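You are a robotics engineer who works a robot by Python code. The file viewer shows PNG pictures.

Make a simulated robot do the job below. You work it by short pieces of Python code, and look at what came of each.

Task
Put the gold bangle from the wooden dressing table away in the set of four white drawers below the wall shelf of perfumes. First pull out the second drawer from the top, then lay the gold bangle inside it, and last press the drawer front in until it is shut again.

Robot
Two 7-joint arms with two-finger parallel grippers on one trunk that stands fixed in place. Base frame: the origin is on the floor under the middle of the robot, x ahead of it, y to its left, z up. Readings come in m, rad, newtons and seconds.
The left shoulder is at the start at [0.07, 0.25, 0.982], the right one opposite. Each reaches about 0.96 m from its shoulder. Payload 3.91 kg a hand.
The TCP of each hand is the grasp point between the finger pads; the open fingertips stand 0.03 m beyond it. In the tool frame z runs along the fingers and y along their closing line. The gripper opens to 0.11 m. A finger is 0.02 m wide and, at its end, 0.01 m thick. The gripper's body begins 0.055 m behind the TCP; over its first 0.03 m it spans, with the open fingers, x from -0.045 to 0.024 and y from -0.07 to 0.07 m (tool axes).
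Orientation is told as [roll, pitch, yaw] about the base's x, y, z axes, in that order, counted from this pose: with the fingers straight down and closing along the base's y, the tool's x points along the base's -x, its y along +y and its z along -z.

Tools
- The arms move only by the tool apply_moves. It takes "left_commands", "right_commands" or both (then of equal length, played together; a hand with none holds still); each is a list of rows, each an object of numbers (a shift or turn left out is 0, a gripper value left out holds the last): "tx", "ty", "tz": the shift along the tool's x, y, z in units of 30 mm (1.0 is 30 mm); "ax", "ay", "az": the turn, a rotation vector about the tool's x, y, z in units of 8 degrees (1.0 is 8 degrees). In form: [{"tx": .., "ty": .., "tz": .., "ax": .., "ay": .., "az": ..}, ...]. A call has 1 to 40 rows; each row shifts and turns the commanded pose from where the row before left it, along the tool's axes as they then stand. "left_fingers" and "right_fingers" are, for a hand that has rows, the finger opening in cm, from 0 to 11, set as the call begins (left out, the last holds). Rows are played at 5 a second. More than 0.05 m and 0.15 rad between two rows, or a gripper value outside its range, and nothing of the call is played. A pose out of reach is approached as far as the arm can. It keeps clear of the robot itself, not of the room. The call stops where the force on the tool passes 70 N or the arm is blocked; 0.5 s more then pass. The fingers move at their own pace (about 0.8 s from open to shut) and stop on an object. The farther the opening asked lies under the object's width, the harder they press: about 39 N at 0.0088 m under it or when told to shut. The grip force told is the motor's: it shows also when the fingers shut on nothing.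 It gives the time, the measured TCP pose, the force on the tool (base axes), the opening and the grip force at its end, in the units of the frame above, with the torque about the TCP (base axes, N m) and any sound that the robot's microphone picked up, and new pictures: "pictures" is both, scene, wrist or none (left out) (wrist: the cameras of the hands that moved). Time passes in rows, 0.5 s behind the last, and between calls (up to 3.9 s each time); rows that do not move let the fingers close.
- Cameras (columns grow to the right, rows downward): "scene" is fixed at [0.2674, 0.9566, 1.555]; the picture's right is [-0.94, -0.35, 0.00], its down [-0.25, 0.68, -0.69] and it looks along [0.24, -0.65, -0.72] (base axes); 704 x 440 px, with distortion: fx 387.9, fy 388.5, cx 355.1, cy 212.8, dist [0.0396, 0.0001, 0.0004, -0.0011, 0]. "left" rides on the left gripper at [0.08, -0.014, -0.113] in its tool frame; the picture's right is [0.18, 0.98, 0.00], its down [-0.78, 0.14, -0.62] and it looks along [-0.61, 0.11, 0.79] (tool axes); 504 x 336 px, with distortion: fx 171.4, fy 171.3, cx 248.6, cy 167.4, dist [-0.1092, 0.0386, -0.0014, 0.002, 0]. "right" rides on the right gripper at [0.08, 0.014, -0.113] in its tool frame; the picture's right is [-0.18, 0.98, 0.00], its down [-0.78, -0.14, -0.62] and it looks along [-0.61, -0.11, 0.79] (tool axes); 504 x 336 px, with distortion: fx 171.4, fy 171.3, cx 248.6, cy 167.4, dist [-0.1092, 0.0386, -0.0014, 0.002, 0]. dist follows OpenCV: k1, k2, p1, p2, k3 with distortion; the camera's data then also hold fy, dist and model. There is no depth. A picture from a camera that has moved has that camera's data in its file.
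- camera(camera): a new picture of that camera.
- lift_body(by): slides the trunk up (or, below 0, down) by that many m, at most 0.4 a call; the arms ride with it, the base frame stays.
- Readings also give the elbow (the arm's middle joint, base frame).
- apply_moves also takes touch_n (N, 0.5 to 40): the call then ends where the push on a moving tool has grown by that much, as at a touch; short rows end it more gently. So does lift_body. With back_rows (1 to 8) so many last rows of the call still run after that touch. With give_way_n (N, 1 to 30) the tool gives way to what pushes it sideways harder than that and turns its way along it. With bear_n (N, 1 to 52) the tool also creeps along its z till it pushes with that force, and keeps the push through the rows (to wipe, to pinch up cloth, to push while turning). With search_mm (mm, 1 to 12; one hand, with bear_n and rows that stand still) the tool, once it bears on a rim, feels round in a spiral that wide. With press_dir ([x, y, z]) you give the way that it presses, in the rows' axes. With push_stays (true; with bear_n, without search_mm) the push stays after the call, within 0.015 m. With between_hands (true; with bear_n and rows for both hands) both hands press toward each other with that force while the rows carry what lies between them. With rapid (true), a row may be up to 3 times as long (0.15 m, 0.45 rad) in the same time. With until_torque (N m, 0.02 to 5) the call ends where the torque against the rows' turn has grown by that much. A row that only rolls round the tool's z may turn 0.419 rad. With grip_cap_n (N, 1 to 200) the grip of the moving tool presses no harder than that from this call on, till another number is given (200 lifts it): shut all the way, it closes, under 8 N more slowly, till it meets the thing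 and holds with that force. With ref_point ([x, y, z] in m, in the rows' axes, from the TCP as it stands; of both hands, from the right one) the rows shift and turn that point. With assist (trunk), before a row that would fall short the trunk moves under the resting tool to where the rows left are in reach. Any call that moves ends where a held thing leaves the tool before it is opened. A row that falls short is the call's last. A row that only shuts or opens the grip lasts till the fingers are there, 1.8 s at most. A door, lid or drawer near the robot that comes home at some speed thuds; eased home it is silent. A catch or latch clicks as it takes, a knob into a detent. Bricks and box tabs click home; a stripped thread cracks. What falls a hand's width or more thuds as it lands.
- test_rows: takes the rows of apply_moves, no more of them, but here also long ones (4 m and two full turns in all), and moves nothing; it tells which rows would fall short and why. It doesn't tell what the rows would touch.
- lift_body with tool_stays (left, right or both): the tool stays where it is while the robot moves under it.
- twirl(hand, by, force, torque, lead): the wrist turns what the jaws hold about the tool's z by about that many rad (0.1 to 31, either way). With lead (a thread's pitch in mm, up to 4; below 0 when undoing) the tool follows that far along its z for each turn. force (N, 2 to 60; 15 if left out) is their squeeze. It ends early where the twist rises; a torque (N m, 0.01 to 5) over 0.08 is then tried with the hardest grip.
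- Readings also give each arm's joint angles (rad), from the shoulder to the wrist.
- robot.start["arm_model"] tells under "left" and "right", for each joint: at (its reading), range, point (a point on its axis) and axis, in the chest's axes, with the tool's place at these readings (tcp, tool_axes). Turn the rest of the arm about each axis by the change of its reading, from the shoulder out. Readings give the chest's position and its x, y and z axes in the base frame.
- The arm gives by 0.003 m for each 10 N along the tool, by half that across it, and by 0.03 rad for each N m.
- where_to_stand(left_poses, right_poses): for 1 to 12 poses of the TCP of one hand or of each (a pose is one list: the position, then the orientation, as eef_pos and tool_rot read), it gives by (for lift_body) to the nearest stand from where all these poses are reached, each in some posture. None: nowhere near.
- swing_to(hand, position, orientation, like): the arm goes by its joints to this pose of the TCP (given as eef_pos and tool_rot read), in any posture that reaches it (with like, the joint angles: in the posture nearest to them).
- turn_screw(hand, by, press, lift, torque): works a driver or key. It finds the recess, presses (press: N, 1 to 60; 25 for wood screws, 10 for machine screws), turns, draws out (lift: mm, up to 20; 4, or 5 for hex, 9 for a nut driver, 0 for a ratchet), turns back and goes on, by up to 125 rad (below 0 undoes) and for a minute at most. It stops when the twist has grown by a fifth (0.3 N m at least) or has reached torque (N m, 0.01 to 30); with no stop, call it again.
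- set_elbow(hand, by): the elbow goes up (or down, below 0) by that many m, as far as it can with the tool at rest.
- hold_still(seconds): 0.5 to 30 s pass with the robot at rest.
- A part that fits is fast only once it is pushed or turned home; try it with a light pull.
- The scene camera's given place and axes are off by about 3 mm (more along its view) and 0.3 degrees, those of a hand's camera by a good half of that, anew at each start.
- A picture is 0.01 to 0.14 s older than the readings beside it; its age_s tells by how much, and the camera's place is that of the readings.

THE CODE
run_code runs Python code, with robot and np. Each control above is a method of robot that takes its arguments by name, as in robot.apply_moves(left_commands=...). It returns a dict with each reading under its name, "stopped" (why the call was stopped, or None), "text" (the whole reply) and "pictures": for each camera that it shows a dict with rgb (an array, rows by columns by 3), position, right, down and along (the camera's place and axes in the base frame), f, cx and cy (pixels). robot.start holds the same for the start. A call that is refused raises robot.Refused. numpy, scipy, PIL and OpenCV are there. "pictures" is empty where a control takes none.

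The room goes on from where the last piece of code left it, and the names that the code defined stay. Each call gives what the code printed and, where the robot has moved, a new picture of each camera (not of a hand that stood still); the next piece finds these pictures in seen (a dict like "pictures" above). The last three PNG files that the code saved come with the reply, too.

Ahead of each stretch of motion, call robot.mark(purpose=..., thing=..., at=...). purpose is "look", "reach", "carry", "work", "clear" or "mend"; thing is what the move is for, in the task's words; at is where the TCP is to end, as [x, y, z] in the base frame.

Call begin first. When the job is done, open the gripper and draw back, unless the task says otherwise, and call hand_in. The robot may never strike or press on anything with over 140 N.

Request:
begin()

```text
The code runs in /workdir/runs/start0.
time: 0.0
left_eef_pos: [0.3901, 0.4262, 1.0804]
left_tool_rot: [-0.003, 0.002, 0.002]
left_force: [-0.5, 0.1, 1.2]
left_ft_torque: [0.03, 0.02, 0.0]
left_finger_gap: 0.1099
left_finger_force: 0.0
left_joint angles: [2.791, 1.267, -2.131, 1.955, 2.124, -2.012, 0.714]
left_elbow: [0.1276, 0.626, 1.1048]
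right_eef_pos: [0.5706, 0.0946, 1.0962]
right_tool_rot: [-0.002, 0.0, -0.001]
right_force: [0.4, -0.8, -0.7]
right_ft_torque: [0.02, 0.02, 0.02]
right_finger_gap: 0.11
right_finger_force: 0.1
right_joint angles: [1.936, -0.035, -1.243, 1.105, -1.365, 2.002, -1.897]
right_elbow: [0.4384, -0.2192, 1.1295]
trunk travel left (down, up): [-0.417, 0.523]
chest position: [0.0032, 0.0007, 0.9821]
chest axes: [[1.0, 0.0, -0.0033], [0.0, 1.0, -0.002], [0.0033, 0.002, 1.0]]
at 0 s; pictures: scene, right, left
```

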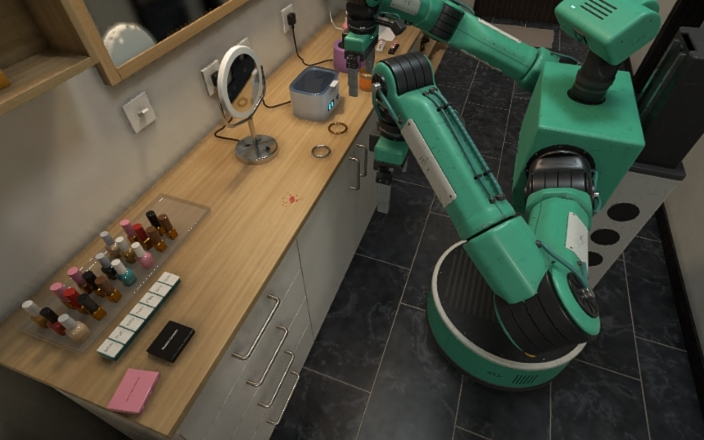

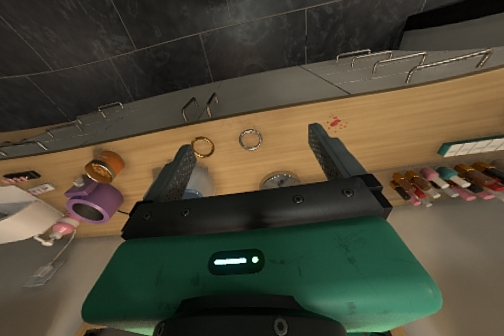

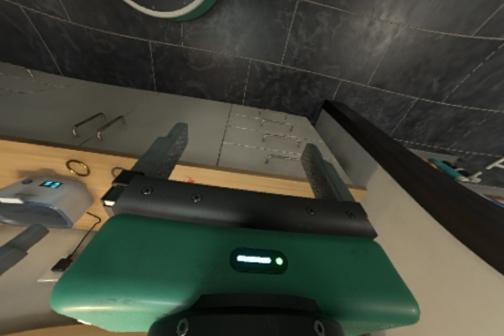

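```python
import cv2, numpy as np
from PIL import Image
S=robot.start
print(S.keys())
for k,p in S['pictures'].items():
    print(k,{a:(b if a!='rgb' else b.shape) for a,b in p.items()})
print(S['arm_model'])
def save(p,name,box=None,s=3):
    im=p['rgb']
    if box: im=im[box[1]:box[3],box[0]:box[2]]
    Image.fromarray(cv2.resize(np.ascontiguousarray(im),None,fx=s,fy=s,interpolation=cv2.INTER_CUBIC)).save(name)
save(S['pictures']['scene'],'a.png',s=2.5);save(S['pictures']['right'],'b.png');save(S['pictures']['left'],'c.png')
```

```text
dict_keys(['stopped', 'text', 'time', 'left_eef_pos', 'left_tool_rot', 'left_force', 'left_ft_torque', 'left_finger_gap', 'left_finger_force', 'left_joint angles', 'left_elbow', 'right_eef_pos', 'right_tool_rot', 'right_force', 'right_ft_torque', 'right_finger_gap', 'right_finger_force', 'right_joint angles', 'right_elbow', 'trunk travel left (down, up)', 'chest position', 'chest axes', 'pictures', 'arm_model'])
scene {'position': array([0.2674, 0.9566, 1.555 ]), 'right': array([-0.9381, -0.3464,  0.    ]), 'down': array([-0.2497,  0.6762, -0.6931]), 'along': array([ 0.2401, -0.6502, -0.7208]), 'f': 387.9, 'cx': 355.1, 'cy': 212.8, 'fy': 388.5, 'dist': array([ 0.0396,  0.0001,  0.0004, -0.0011,  0.    ]), 'model': 'radial', 'age_s': 0.023, 'rgb': (440, 704, 3)}
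right {'position': array([0.4908, 0.109 , 1.2092]), 'right': array([ 0.1771,  0.9842, -0.0019]), 'down': array([ 0.7768, -0.1386,  0.6142]), 'along': array([ 0.6043, -0.1104, -0.7891]), 'f': 171.4, 'cx': 248.6, 'cy': 167.4, 'fy': 171.3, 'dist': array([-0.1092,  0.0386, -0.0014,  0.002 ,  0.    ]), 'model': 'radial', 'age_s': 0.043, 'rgb': (336, 504, 3)}
left {'position': array([0.3106, 0.4109, 1.1952]), 'right': array([-1.767e-01,  9.843e-01, -9.000e-04]), 'down': array([0.7765, 0.14  , 0.6144]), 'along': array([ 0.6048,  0.1079, -0.789 ]), 'f': 171.4, 'cx': 248.6, 'cy': 167.4, 'fy': 171.3, 'dist': array([-0.1092,  0.0386, -0.0014,  0.002 ,  0.    ]), 'model': 'radial', 'age_s': 0.035, 'rgb': (336, 504, 3)}
{'left': {'at': [2.79026, 1.26728, -2.13087, 1.95529, 2.12372, -2.01306, 0.71454], 'range': [[-1.15192, 2.96706], [-0.40143, 2.56563], [-2.56563, 2.56563], [0.03491, 2.51327], [-2.86234, 2.86234], [-2.00713, 2.00713], [-3.00197, 3.00197]], 'point': [[0.0667, 0.1724, 0.0009], [0.0667, 0.248, 0.0011], [0.079, 0.3624, 0.035], [0.123, 0.6244, 0.1258], [0.2112, 0.5699, 0.1863], [0.3824, 0.4205, 0.2945], [0.3827, 0.4207, 0.2395]], 'axis': [[0.0, -1.0, -0.002], [-0.9401, -0.0007, 0.341], [-0.1019, -0.9537, -0.283], [0.6236, 0.1604, -0.7651], [-0.6802, 0.5936, -0.43], [-0.6553, -0.7553, -0.006], [-0.0056, -0.0031, 1.0]], 'slides': [False, False, False, False, False, False, False], 'tcp': [0.3835, 0.4211, 0.1045], 'tool_axes': [[-1.0, 0.0001, -0.0056], [0.0001, 1.0, 0.0031], [0.0056, 0.0031, -1.0]]}, 'right': {'at': [1.93505, -0.03473, -1.24198, 1.1041, -1.36485, 2.00154, -1.89682], 'range': [[-1.15192, 2.96706], [-0.40143, 2.56563], [-2.56563, 2.56563], [0.03491, 2.51327], [-2.86234, 2.86234], [-2.00713, 2.00713], [-3.00197, 3.00197]], 'point': [[0.0667, -0.1764, 0.0002], [0.0667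, -0.252, 0.0], [0.1786, -0.2479, 0.0432], [0.4368, -0.2195, 0.1496], [0.489, -0.1257, 0.2033], [0.5616, 0.0906, 0.3095], [0.562, 0.0908, 0.2545]], 'axis': [[0.0, -1.0, -0.002], [0.3594, 0.0019, -0.9332], [0.9326, 0.0339, 0.3592], [-0.3297, -0.3245, 0.8866], [0.2887, 0.8595, 0.4219], [-0.9473, 0.3203, -0.0043], [0.0056, 0.0031, -1.0]], 'slides': [False, False, False, False, False, False, False], 'tcp': [0.5627, 0.0912, 0.1195], 'tool_axes': [[-1.0, 0.0, -0.0056], [0.0, 1.0, 0.0031], [0.0056, 0.0031, -1.0]]}}
at 0 s; pictures: a.png, b.png, c.png
```

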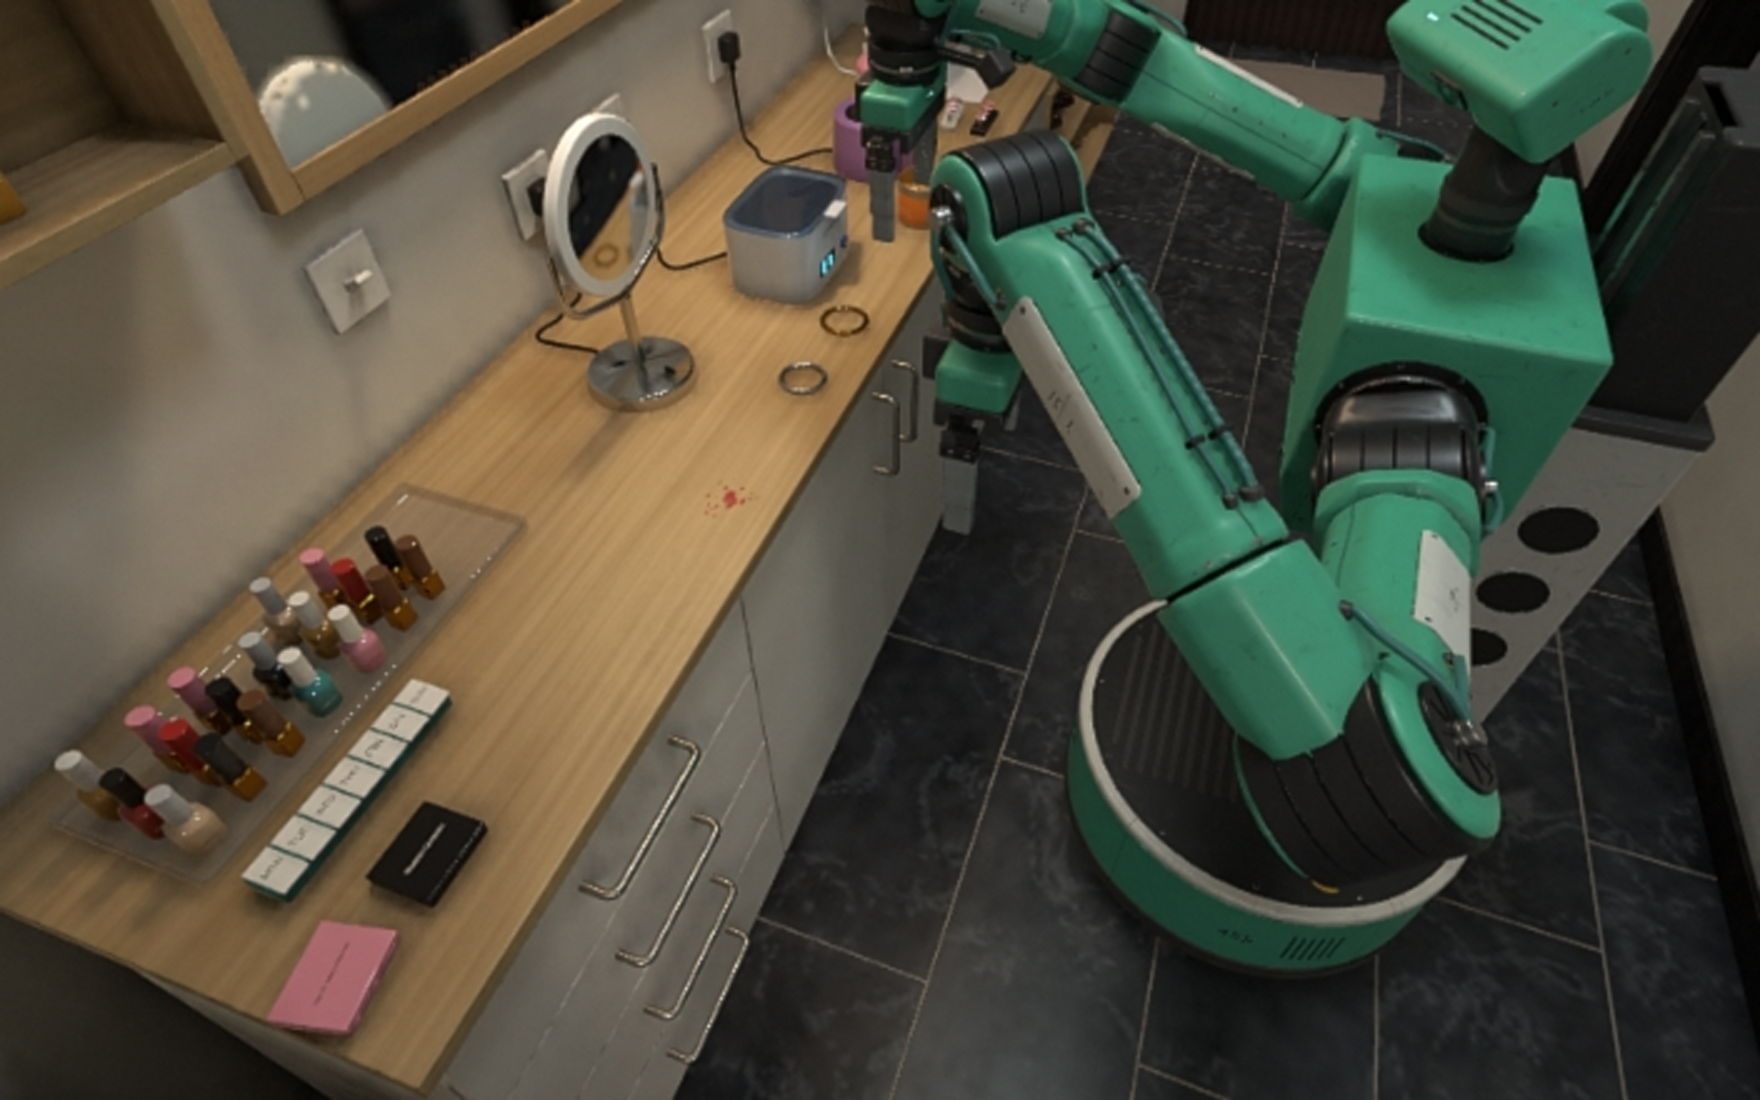

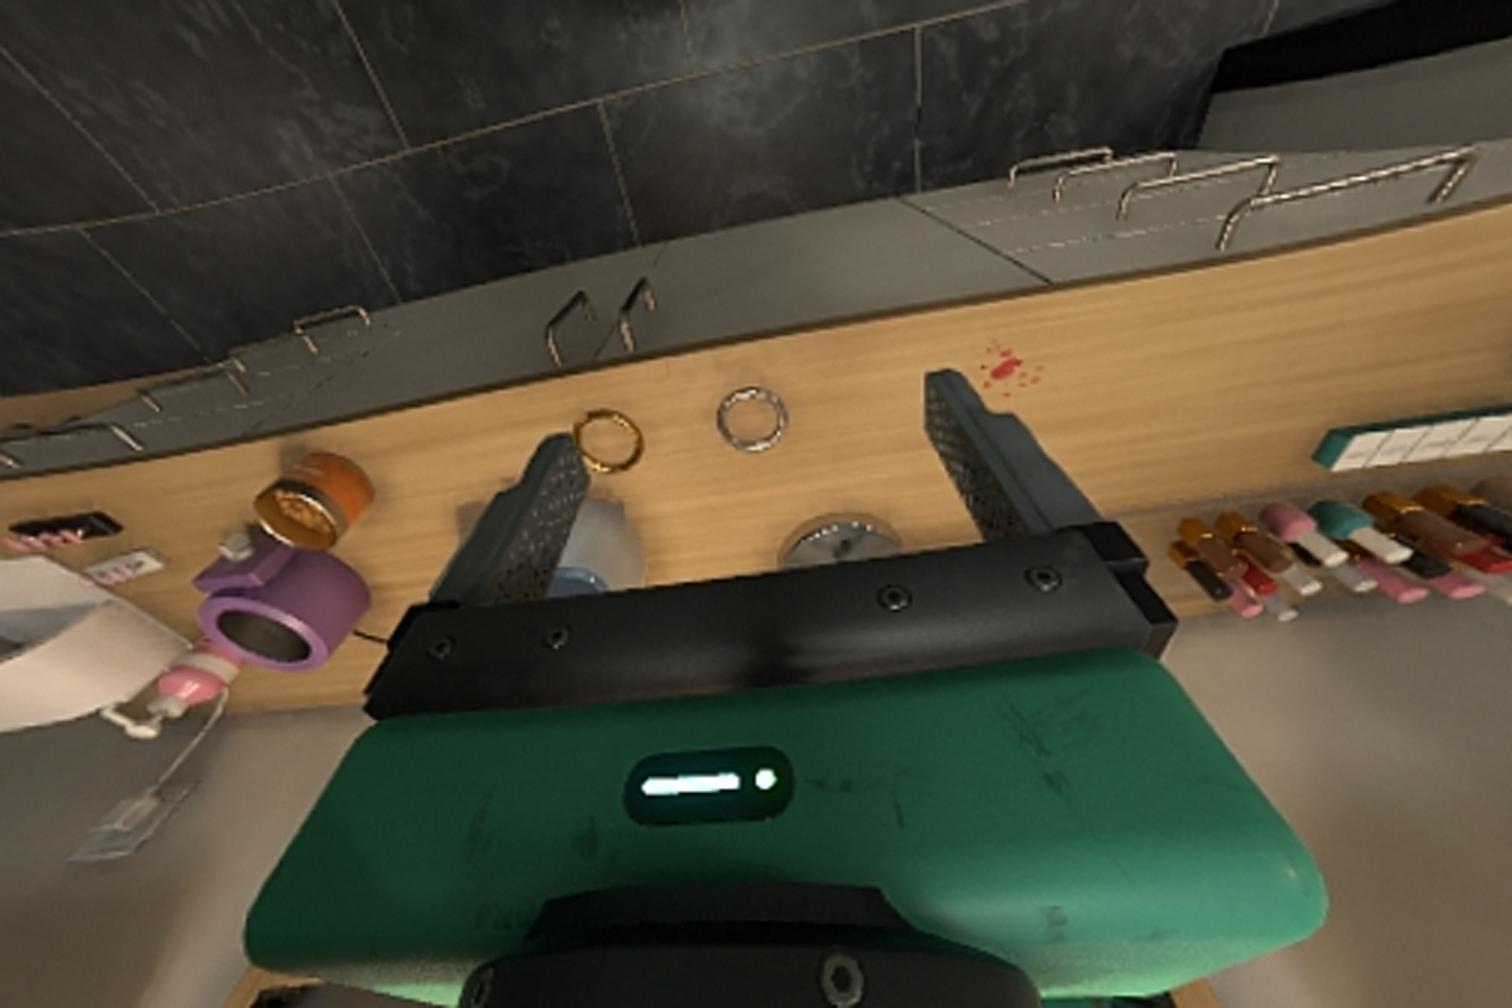

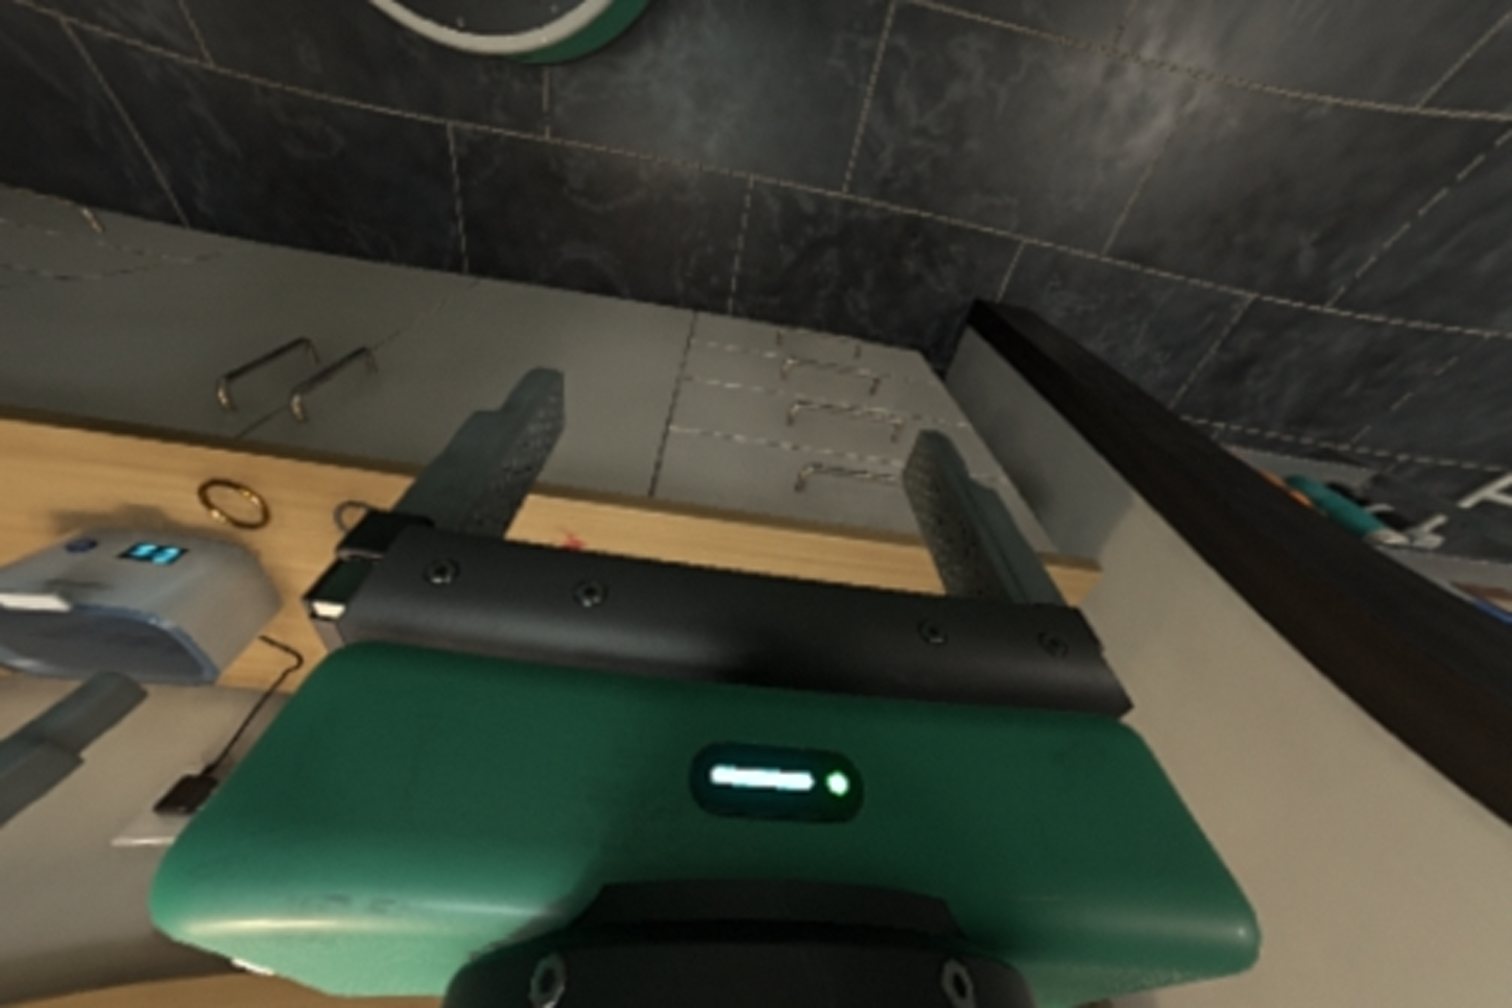

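```python
from scipy.spatial.transform import Rotation as Rot
def K(p): return np.array([[p['f'],0,p['cx']],[0,p['fy'],p['cy']],[0,0,1.]])
def Rc(p): return np.array([p['right'],p['down'],p['along']]).T
def ray(p,uv):
    n=cv2.undistortPointsIter(np.array([[uv]],float),K(p),np.array(p['dist']),None,None,(cv2.TERM_CRITERIA_COUNT|cv2.TERM_CRITERIA_EPS,100,1e-9))[0,0]
    d=Rc(p)@np.array([n[0],n[1],1]); return np.array(p['position']),d/np.linalg.norm(d)
def proj(p,P):
    c=(np.atleast_2d(P)-p['position'])@Rc(p)
    return cv2.projectPoints(c,np.zeros(3),np.zeros(3),K(p),np.array(p['dist']))[0][:,0]
def tri(*obs):
    A=np.zeros((3,3));b=np.zeros(3);rs=[ray(p,uv) for p,uv in obs]
    for o,d in rs:
        M=np.eye(3)-np.outer(d,d);A+=M;b+=M@o
    X=np.linalg.solve(A,b)
    return X.round(4),[round(float(np.linalg.norm(np.cross(X-o,d))),4) for o,d in rs]
def onpl(p,uv,ax,val):
    o,d=ray(p,uv);return (o+d*(val-o[ax])/d[ax]).round(4)
sc,r0,l0=[S['pictures'][k] for k in('scene','right','left')]
def u(x,y,s): return ((x+.5)/s-.5,(y+.5)/s-.5)
print('gold',tri((sc,u(845,320,2.5)),(r0,u(608,441,3)),(l0,u(234,503,3))))
print('silver',tri((sc,u(803,378,2.5)),(r0,u(752,419,3))))
print('stain',tri((sc,u(730,498,2.5)),(r0,u(1004,367,3))))
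print('h1 R foot',tri((sc,u(673,739,2.5)),(r0,u(1223,247,3)),(l0,u(799,489,3))))
print('h1 L foot',tri((sc,u(584,886,2.5)),(r0,u(1436,199,3))))
print('h2 R foot',tri((sc,u(696,816,2.5)),(r0,u(1122,217,3)),(l0,u(790,424,3))))
print('h2 L foot',tri((sc,u(619,956,2.5)),(r0,u(1267,193,3)),(l0,u(894,438,3))))
print('h3 R foot',tri((sc,u(714,879,2.5)),(r0,u(1058,199,3)),(l0,u(785,378,3))))
print('h3 L foot',tri((sc,u(647,1011,2.5)),(l0,u(874,392,3))))
print('h4 L foot',tri((sc,u(670,1054,2.5)),(l0,u(857,356,3))))
save(sc,'a.png',(0,0,200,140),7)
save(r0,'b.png',(0,80,170,200),8)
save(sc,'c.png',(330,0,480,110),9)
```

```text
gold (array([ 0.7022, -0.0581,  0.8134]), [0.0036, 0.0011, 0.0033])
silver (array([0.7054, 0.0745, 0.8138]), [0.0017, 0.0017])
stain (array([0.6973, 0.2925, 0.8058]), [0.0025, 0.0025])
h1 R foot (array([0.6551, 0.5345, 0.7041]), [0.0005, 0.0006, 0.0007])
h1 L foot (array([0.6548, 0.6935, 0.7013]), [0.0011, 0.0011])
h2 R foot (array([0.6538, 0.5341, 0.5457]), [0.0001, 0.002, 0.0021])
h2 L foot (array([0.6546, 0.6943, 0.5421]), [0.0004, 0.0019, 0.0022])
h3 R foot (array([0.6533, 0.5353, 0.3879]), [0.0004, 0.0022, 0.0026])
h3 L foot (array([0.6541, 0.6948, 0.3837]), [0.0001, 0.0001])
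h4 L foot (array([0.6541, 0.6928, 0.2235]), [0.0003, 0.0003])
at 0 s; pictures: a.png, b.png, c.png
```

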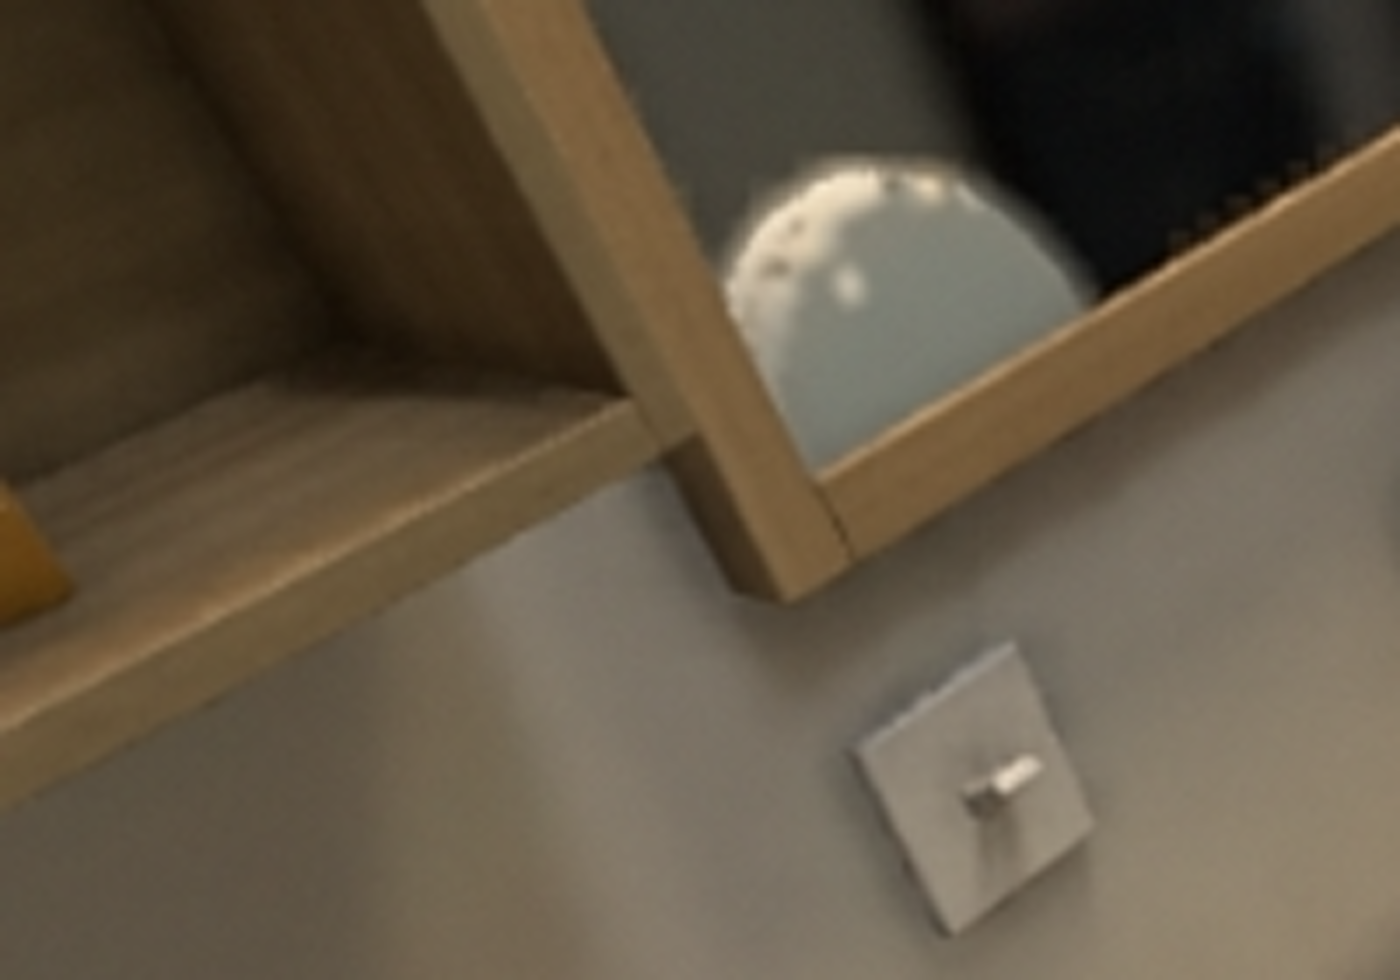

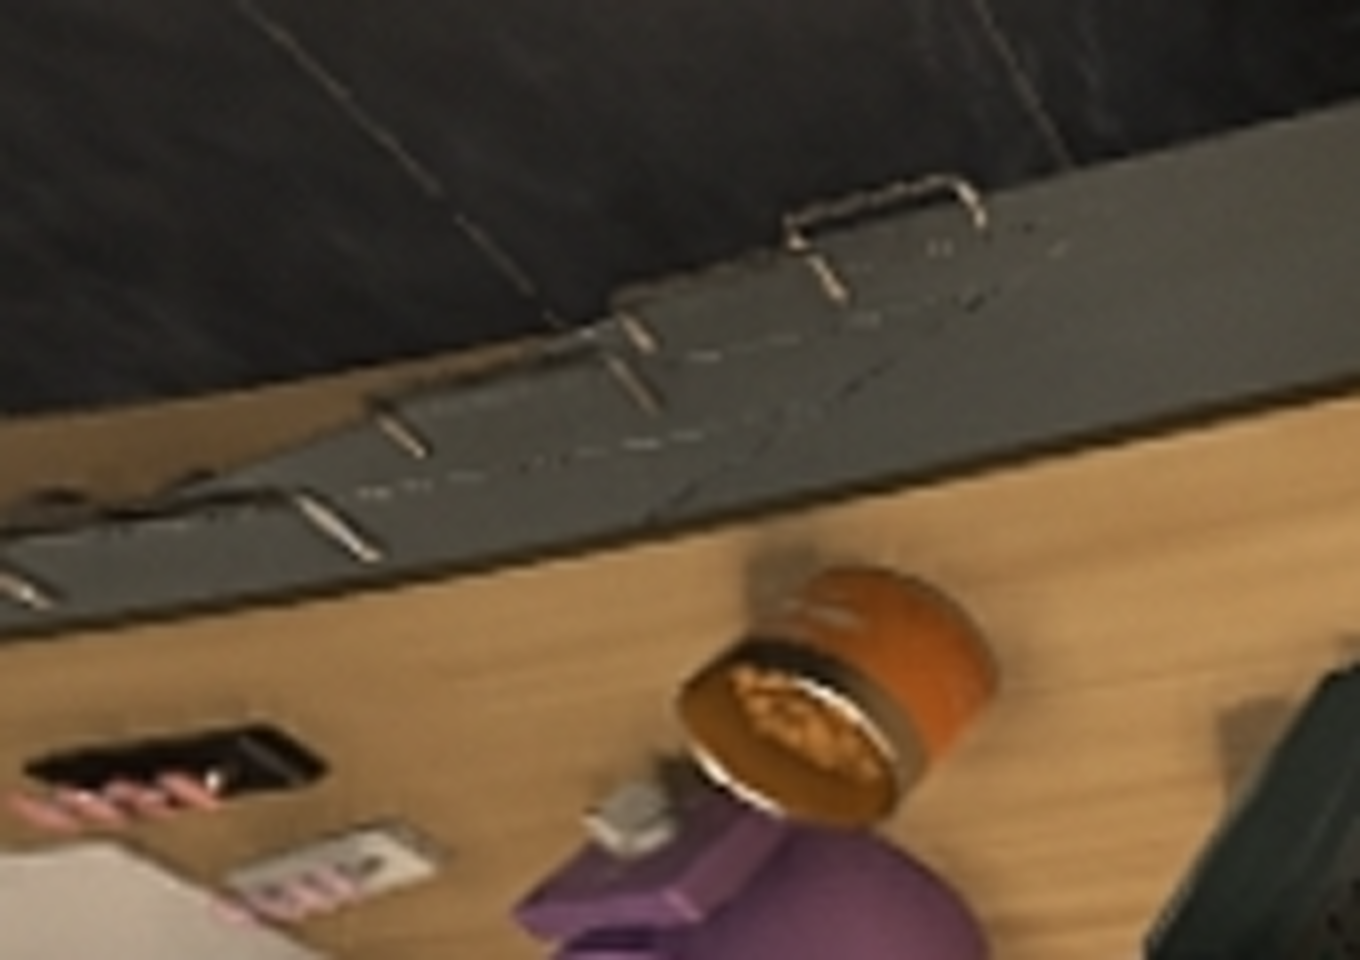

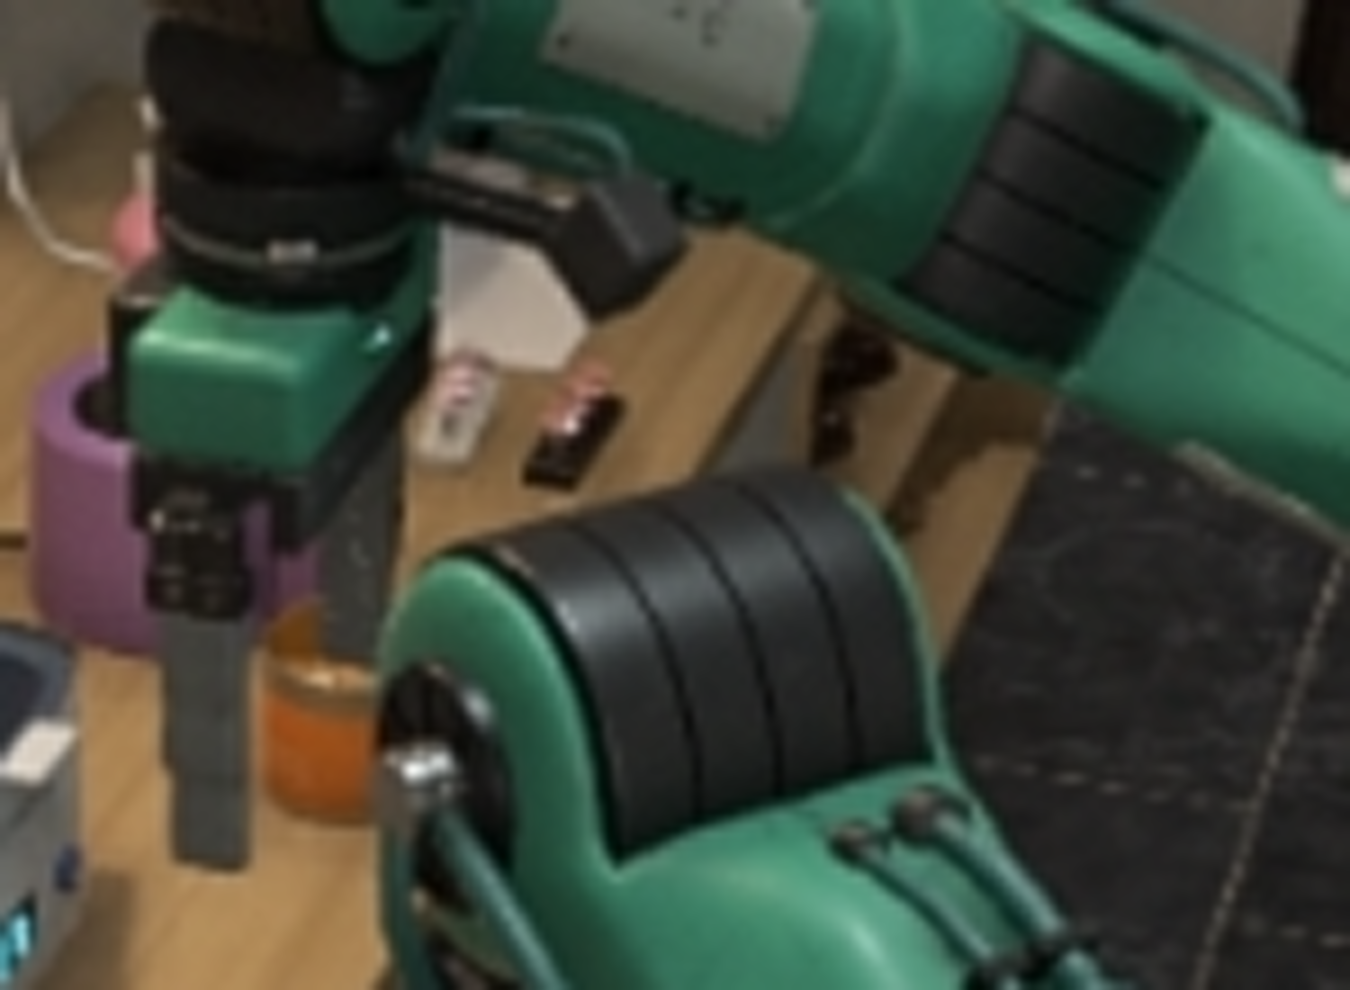

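```python
R0=np.diag([-1.,1,-1])
def Rof(rpy): return Rot.from_euler('xyz',rpy).as_matrix()@R0
def rpyof(R): return Rot.from_matrix(R@R0).as_euler('xyz')
def pose(st,h): return np.array(st[h+'_eef_pos']),Rof(st[h+'_tool_rot'])
def torows(poses):
    rows=[]
    for (p,R),(q,Q) in zip(poses[:-1],poses[1:]):
        t=R.T@(q-p)/0.03;a=np.degrees(Rot.from_matrix(R.T@Q).as_rotvec())/8
        rows.append(dict(zip(['tx','ty','tz','ax','ay','az'],map(float,[*t,*a]))))
    return rows
def slerp(R,Q,s): return R@Rot.from_rotvec(s*Rot.from_matrix(R.T@Q).as_rotvec()).as_matrix()
def line(a,b,n,ease=True):
    ss=np.linspace(0,1,n+1)
    if ease: ss=0.5*ss+0.5*(3*ss**2-2*ss**3)
    return [(a[0]+(b[0]-a[0])*s,slerp(a[1],b[1],s)) for s in ss]
def Rzy(z,y):
    z=np.array(z,float);z/=np.linalg.norm(z);y=np.array(y,float);y-=z*(y@z);y/=np.linalg.norm(y)
    return np.array([np.cross(y,z),y,z]).T
print('door frame floor',onpl(l0,u(977,300,3),2,0),onpl(l0,u(1030,308,3),2,0),onpl(r0,u(1225,50,3),2,0))
print('table edge',[onpl(sc,u(*a,2.5),2,0.806) for a in[(420,1088),(735,575),(925,285),(0,905),(300,530)]])
print('table edge r',[onpl(r0,u(*a,3),2,0.806) for a in[(1050,292),(600,368),(1500,208)]])
print('drawer seams',[onpl(sc,u(*a,2.5),0,0.654) for a in[(742,602),(752,668),(765,740),(774,798),(781,845)]])
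print('drawer seams l',[onpl(l0,u(*a,3),0,0.654) for a in[(668,428),(681,377),(690,341),(697,311),(1003,480),(968,427),(920,352)]])
print('cleaner',[onpl(sc,u(*a,2.5),2,0.806) for a in[(805,305),(740,295),(843,270)]], 'mirror',onpl(sc,u(641,380,2.5),2,0.806))
print('cleaner latch',tri((sc,u(835,210,2.5)),(l0,u(35,602,3))),'display',tri((sc,u(827,264,2.5)),(l0,u(154,553,3))))
print('bar2',[onpl(sc,u(*a,2.5),2,0.544) for a in[(715,835),(682,893),(648,953)]],[onpl(r0,u(*a,3),2,0.544) for a in[(1140,185),(1200,172),(1265,160)]],[onpl(l0,u(*a,3),2,0.544) for a in[(805,404),(850,411),(890,416)]])
L0=pose(S,'left')
for ys in (1,-1):
  for pit in (0,20):
    R=Rzy([np.cos(np.radians(pit)),0,-np.sin(np.radians(pit))],[0,0,ys])
    P=line(L0,(np.array([0.52,0.614,0.57]),R),20)
    P+=line(P[-1],(np.array([0.616,0.614,0.544]),R),5)[1:]
    P+=line(P[-1],(np.array([0.38,0.614,0.544]),R),8)[1:]
    print(ys,pit,robot.test_rows(left_commands=torows(P))['text'])
save(sc,'a.png',(300,105,360,170),14)
save(r0,'b.png',(180,120,275,170),14)
```

```text
door frame floor [0.5474 0.9918 0.    ] [ 0.5384  1.1247 -0.    ] [0.5354 0.9868 0.    ]
table edge [array([0.6346, 0.883 , 0.806 ]), array([0.6439, 0.3919, 0.806 ]), array([ 0.6366, -0.1927,  0.806 ]), array([1.0152, 0.8833, 0.806 ]), array([1.1022, 0.4926, 0.806 ])]
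table edge r [array([0.636 , 0.3217, 0.806 ]), array([ 0.6369, -0.0431,  0.806 ]), array([0.6366, 0.6125, 0.806 ])]
drawer seams [array([0.654 , 0.3723, 0.7366]), array([0.654 , 0.3746, 0.618 ]), array([0.654 , 0.3725, 0.4582]), array([0.654 , 0.374 , 0.3103]), array([0.654 , 0.3761, 0.1727])]
drawer seams l [array([0.654 , 0.3682, 0.6122]), array([0.654 , 0.3684, 0.4532]), array([0.654 , 0.3681, 0.2975]), array([0.654 , 0.3665, 0.1235]), array([0.654 , 0.8434, 0.6091]), array([0.654 , 0.8447, 0.4567]), array([0.654 , 0.8555, 0.1226])]
cleaner [array([ 0.7756, -0.0874,  0.806 ]), array([ 0.8703, -0.0784,  0.806 ]), array([ 0.7603, -0.189 ,  0.806 ])] mirror [0.9007 0.1392 0.806 ]
cleaner latch (array([ 0.759 , -0.1649,  0.9082]), [0.0019, 0.0019]) display (array([ 0.7676, -0.1496,  0.8344]), [0.0014, 0.0014])
bar2 [array([0.6237, 0.5464, 0.544 ]), array([0.6261, 0.6165, 0.544 ]), array([0.6283, 0.6826, 0.544 ])] [array([0.6209, 0.5461, 0.544 ]), array([0.619 , 0.6105, 0.544 ]), array([0.6208, 0.6767, 0.544 ])] [array([0.622, 0.549, 0.544]), array([0.621 , 0.6144, 0.544 ]), array([0.618 , 0.6734, 0.544 ])]
1 0 every row is in reach
1 20 every row is in reach
-1 0 left hand would fall short: row 16, 17, 18, 19, 20, 21, 22, 23, 24, 25 (row 16: joint 2, 3 at its end (1 is at the shoulder); short by 0.014 m and 0.052 rad; another posture of the arm reaches the last pose; with assist the robot looks for a place from which the rows are in reach)
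-1 20 every row is in reach
at 0 s; pictures: scene, a.png, b.png
```

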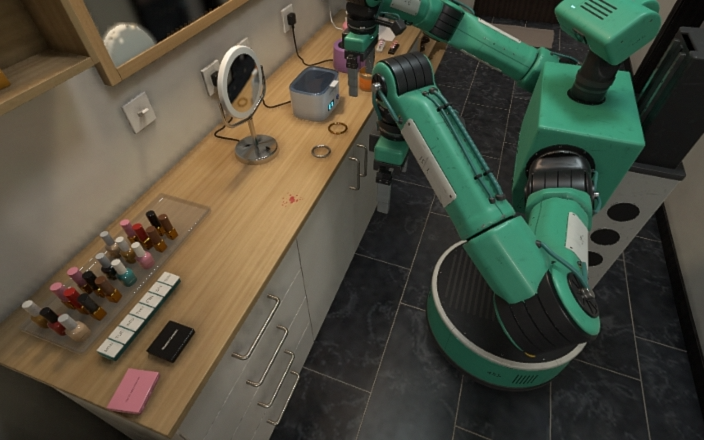

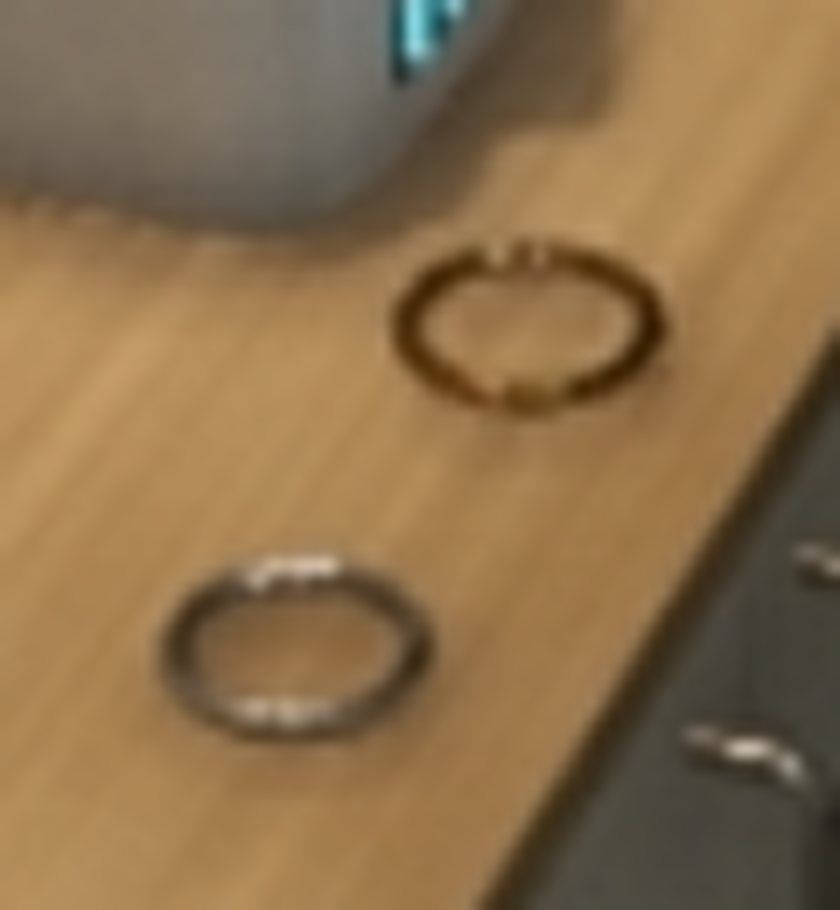

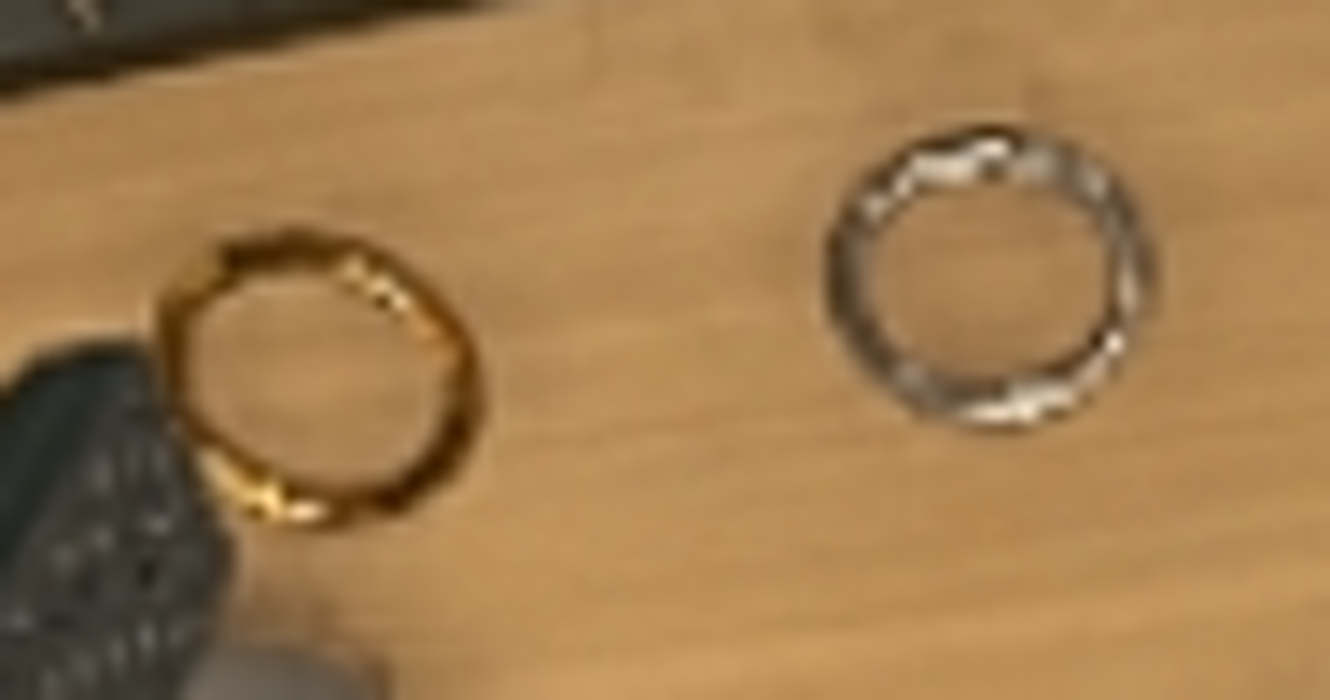

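```python
def camat(P,h='left'):
    p0=S['pictures'][h];t,R=pose(S,h);c=dict(p0)
    c['position']=P[0]+P[1]@R.T@(p0['position']-t)
    for k in('right','down','along'): c[k]=P[1]@R.T@p0[k]
    return c
print([onpl(sc,uv,0,x) for x in(0.9,0.95) for uv in[(92,58),(0,106),(10,84)]])
RH=Rzy([1,0,0],[0,0,1])
pts=np.array([[0.97,0.45,1.25],[0.97,0.85,1.25],[0.97,0.45,1.7],[0.97,0.85,1.7],[0.97,-0.5,1.25],[0.97,-0.85,1.25],[0.97,-0.6,1.7]])
for pit,roll in[(30,50),(20,55),(15,60)]:
    c,s=np.cos(np.radians(pit)),np.sin(np.radians(pit))
    R=Rzy([c,0,-s],[0,1,0])@Rot.from_euler('z',roll,degrees=True).as_matrix()
    M=(np.array([0.47,0.53,0.84]),R)
    print(pit,roll,R[:,1].round(2),proj(camat(M),pts).round().tolist(), np.degrees(Rot.from_matrix(L0[1].T@R).magnitude()),np.degrees(Rot.from_matrix(RH.T@R).magnitude()))
for s in(0.6,0.7,0.8):
    M=(np.array([0.47,0.53,0.84]),slerp(L0[1],RH,s));print(s,M[1][:,2].round(2),proj(camat(M),pts).round().tolist())
```

```text
[array([0.9   , 0.5047, 1.2571]), array([0.9   , 0.6645, 1.2559]), array([0.9   , 0.6365, 1.2748]), array([0.95  , 0.4689, 1.2335]), array([0.95  , 0.6414, 1.2323]), array([0.95  , 0.6112, 1.2527])]
30 50 [0.38 0.64 0.66] [[333.0, 234.0], [460.0, 186.0], [392.0, 323.0], [624.0, 348.0], [185.0, 285.0], [157.0, 293.0], [215.0, 340.0]] 76.78999187447515 49.62843380918455
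20 55 [0.28 0.57 0.77] [[332.0, 203.0], [445.0, 142.0], [385.0, 269.0], [528.0, 243.0], [198.0, 268.0], [173.0, 280.0], [234.0, 309.0]] 87.01057522622729 40.155429686371235
15 60 [0.22 0.5  0.84] [[334.0, 186.0], [445.0, 114.0], [392.0, 244.0], [528.0, 204.0], [211.0, 262.0], [188.0, 275.0], [250.0, 296.0]] 93.4214472790434 33.4638631302545
0.6 [ 0.78  0.32 -0.54] [[346.0, 258.0], [439.0, 177.0], [483.0, 388.0], [751.0, 349.0], [187.0, 388.0], [136.0, 444.0], [240.0, 588.0]]
0.7 [ 0.87  0.28 -0.4 ] [[352.0, 221.0], [438.0, 132.0], [456.0, 294.0], [663.0, 229.0], [225.0, 339.0], [196.0, 368.0], [282.0, 406.0]]
0.8 [ 0.94  0.21 -0.26] [[354.0, 185.0], [439.0, 83.0], [448.0, 234.0], [645.0, 144.0], [250.0, 304.0], [229.0, 326.0], [304.0, 338.0]]
at 0 s; pictures: none, as the robot has not moved
```

```python
pit,roll=10,60
c,s=np.cos(np.radians(pit)),np.sin(np.radians(pit))
M=(np.array([0.50,0.55,0.84]),Rzy([c,0,-s],[0,1,0])@Rot.from_euler('z',roll,degrees=True).as_matrix())
PRE=(np.array([0.55,0.614,0.544]),RH)
P1=line(L0,M,15)
P=P1+line(M,PRE,9)[1:]
P+=line(P[-1],(np.array([0.616,0.614,0.544]),RH),3)[1:]
P+=line(P[-1],(np.array([0.38,0.614,0.544]),RH),8)[1:]
t=robot.test_rows(left_commands=torows(P))['text'];print(t)
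if t.startswith('every'):
    robot.mark(purpose='reach',thing='second drawer from the top',at=[0.616,0.614,0.544])
    st=robot.apply_moves(left_commands=torows(P1),left_fingers=5,pictures='both');print(st['text'])
    l1=st['pictures']['left'];save(l1,'a.png')
```

```text
left hand would fall short: row 19, 20, 21, 22, 23, 24, 25, 26, 27, 35 (row 19: joint 2, 3 at its end (1 is at the shoulder); short by 0.037 m and 0.07 rad; another posture of the arm reaches the last pose; with assist the robot looks for a place from which the rows are in reach)
at 0 s; pictures: scene
```

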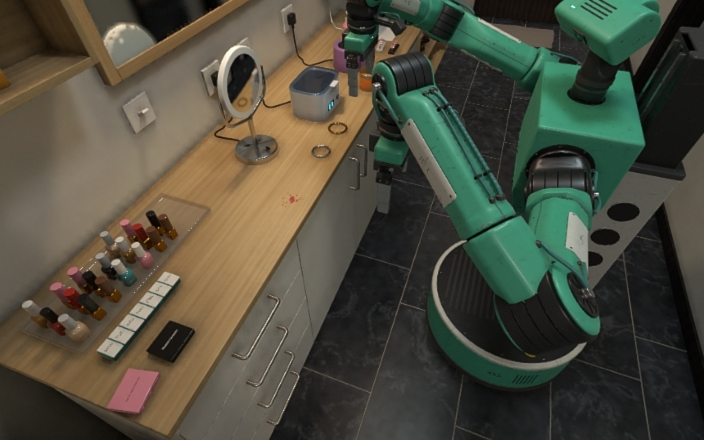

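```python
from scipy.optimize import least_squares
AM=S['arm_model'];CP=np.array(S['chest position']);CA=np.array(S['chest axes']).T
def fk(q,h='left',cp=None):
    cp=CP if cp is None else cp
    m=AM[h];R=np.eye(3);t=np.zeros(3);pts=[]
    for i in range(7):
        a=np.array(m['axis'][i]);a=a/np.linalg.norm(a);p=np.array(m['point'][i])
        pts.append(cp+CA@(R@p+t))
        Ri=Rot.from_rotvec(a*(q[i]-m['at'][i])).as_matrix()
        t=t+R@(p-Ri@p);R=R@Ri
    return cp+CA@(R@np.array(m['tcp'])+t),CA@R@np.array(m['tool_axes']).T,np.array(pts)
def ik(P,q0,h='left',w=0.01,qref=None):
    rg=np.array(AM[h]['range']);qref=q0 if qref is None else qref
    def f(q):
        p,R,_=fk(q,h);return np.r_[(p-P[0])*5,Rot.from_matrix(R.T@P[1]).as_rotvec(),w*(q-qref)]
    r=least_squares(f,np.clip(q0,rg[:,0]+.02,rg[:,1]-.02),bounds=(rg[:,0],rg[:,1]))
    return r.x,np.linalg.norm(r.fun[:6])
q0=np.array(S['left_joint angles']);print(fk(q0)[0],fk(q0)[2][3])
mid=np.array(AM['left']['range']).mean(1);mid[1]=0.6
np.set_printoptions(precision=3,suppress=True,linewidth=150)
keys={'M':M,'pre':PRE,'grasp':(np.array([0.616,0.614,0.544]),RH),'open':(np.array([0.40,0.614,0.544]),RH),'back':(np.array([0.33,0.614,0.544]),RH),
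'up':(np.array([0.42,0.5,0.8]),Rof([0,-0.5,0])),'bangle':(np.array([0.70,-0.058,0.84]),Rof([0,0,0])),'bangle2':(np.array([0.70,-0.058,0.84]),Rof([0,0,-0.5])),'place':(np.array([0.54,0.6,0.51]),Rof([0,0,0]))}
for k,Pk in keys.items():
    q,e=ik(Pk,np.array([1,0.7,-1,1.5,1,-1,0.]),qref=mid);print(k,q,round(e,4),fk(q)[2][3])
tail=line(PRE,keys['grasp'],3)[1:]+line(keys['grasp'],keys['back'],9)[1:]
for pos in([0.5,0.55,0.84],[0.54,0.55,0.84],[0.52,0.57,0.76],[0.53,0.6,0.7],[0.54,0.6,0.9],[0.55,0.5,0.85]):
    Mk=(np.array(pos),M[1])
    print(pos,robot.test_rows(left_commands=torows(line(L0,Mk,15)+line(Mk,PRE,10)[1:]+tail))['text'][:150])
```

```text
[0.3871591  0.42184754 1.08478441] [0.12656133 0.625314   1.10638429]
M [-0.715  1.009  0.723  2.15   0.707 -0.378 -0.572] 0.0006 [-0.051  0.594  0.82 ]
pre [ 0.186  1.179 -0.987  1.288 -1.738 -0.827  1.505] 0.0006 [0.112 0.612 0.819]
grasp [ 0.031  0.606  0.13   1.126 -0.35   0.443 -0.65 ] 0.0001 [0.1   0.479 0.656]
open [-0.217  1.358 -0.933  1.514 -1.646 -1.149  1.446] 0.0004 [0.06  0.636 0.882]
back [-0.322  1.413 -1.016  1.564 -1.623 -1.335  1.44 ] 0.0004 [0.055 0.641 0.904]
up [ 0.59   1.946 -0.857  2.273  1.372 -0.759  0.602] 0.0002 [0.007 0.626 1.1  ]
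bangle [ 1.288 -0.145 -0.777  0.955  0.791 -2.007  0.8  ] 0.0004 [0.452 0.177 0.886]
bangle2 [ 1.288 -0.145 -0.777  0.955  0.791 -2.007  0.3  ] 0.0004 [0.452 0.177 0.886]
place [ 0.31   0.759 -0.08   1.235  0.744 -1.581 -0.173] 0.0002 [0.178 0.523 0.711]
[0.5, 0.55, 0.84] left hand would fall short: row 19, 20, 21, 22, 23, 24, 25, 26, 27, 28, 35, 36, 37 (row 19: joint 2, 3 at its end (1 is at the shoulder); short by 0.0
[0.54, 0.55, 0.84] every row is in reach
[0.52, 0.57, 0.76] every row is in reach
[0.53, 0.6, 0.7] every row is in reach
[0.54, 0.6, 0.9] left hand would fall short: row 19 (row 19: joint 3 at its end (1 is at the shoulder); short by 0.038 m and 0.052 rad; another posture of the arm reac
[0.55, 0.5, 0.85] every row is in reach
at 0 s; pictures: scene
```

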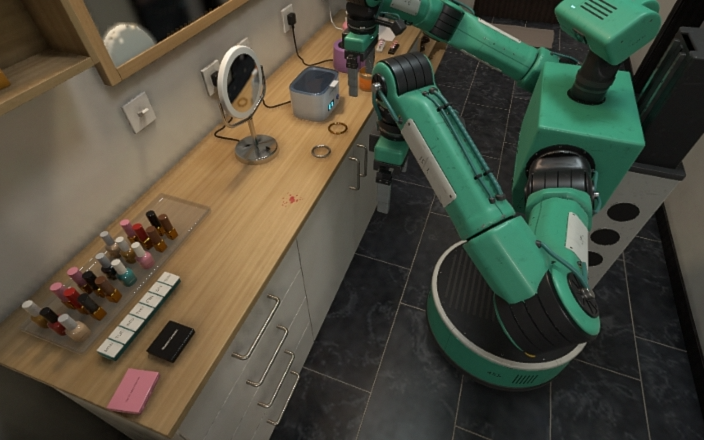

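```python
M=(np.array([0.54,0.52,0.82]),M[1])
P1=line(L0,M,15)
t=robot.test_rows(left_commands=torows(P1+line(M,PRE,10)[1:]+tail))['text'];print(t, proj(camat(M),pts).round().tolist())
if t.startswith('every'):
    robot.mark(purpose='reach',thing='second drawer from the top',at=[0.616,0.614,0.544])
    st=robot.apply_moves(left_commands=torows(P1),left_fingers=5,pictures='both');print(st['text'])
    l1=st['pictures']['left'];save(l1,'a.png')
```

```text
every row is in reach [[336.0, 186.0], [457.0, 108.0], [391.0, 240.0], [527.0, 198.0], [207.0, 264.0], [185.0, 277.0], [249.0, 294.0]]
time: 4.1
left_eef_pos: [0.5405, 0.5185, 0.823]
left_tool_rot: [1.368, -0.512, -1.466]
left_force: [-0.3, 0.3, 0.7]
left_ft_torque: [-0.01, -0.02, 0.01]
left_finger_gap: 0.05
left_finger_force: 0.1
left_joint angles: [2.154, 1.815, -2.421, 2.14, -0.197, -0.403, 0.518]
left_elbow: [0.009, 0.6418, 0.9259]
right_eef_pos: [0.5708, 0.0947, 1.0962]
right_tool_rot: [-0.002, 0.0, -0.001]
right_force: [0.9, -0.1, 0.9]
right_ft_torque: [-0.03, 0.02, -0.01]
right_finger_gap: 0.11
right_finger_force: 0.1
right_joint angles: [1.934, -0.035, -1.243, 1.101, -1.365, 2.002, -1.899]
right_elbow: [0.4384, -0.2192, 1.1295]
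left joints allow a turn about the tool's z of: [4.014, -2.618]
trunk travel left (down, up): [-0.417, 0.523]
chest position: [0.0028, 0.0008, 0.9825]
chest axes: [[1.0, 0.0, -0.003], [0.0, 1.0, -0.0022], [0.003, 0.0022, 1.0]]
at 4 s; pictures: scene, left, a.png
```

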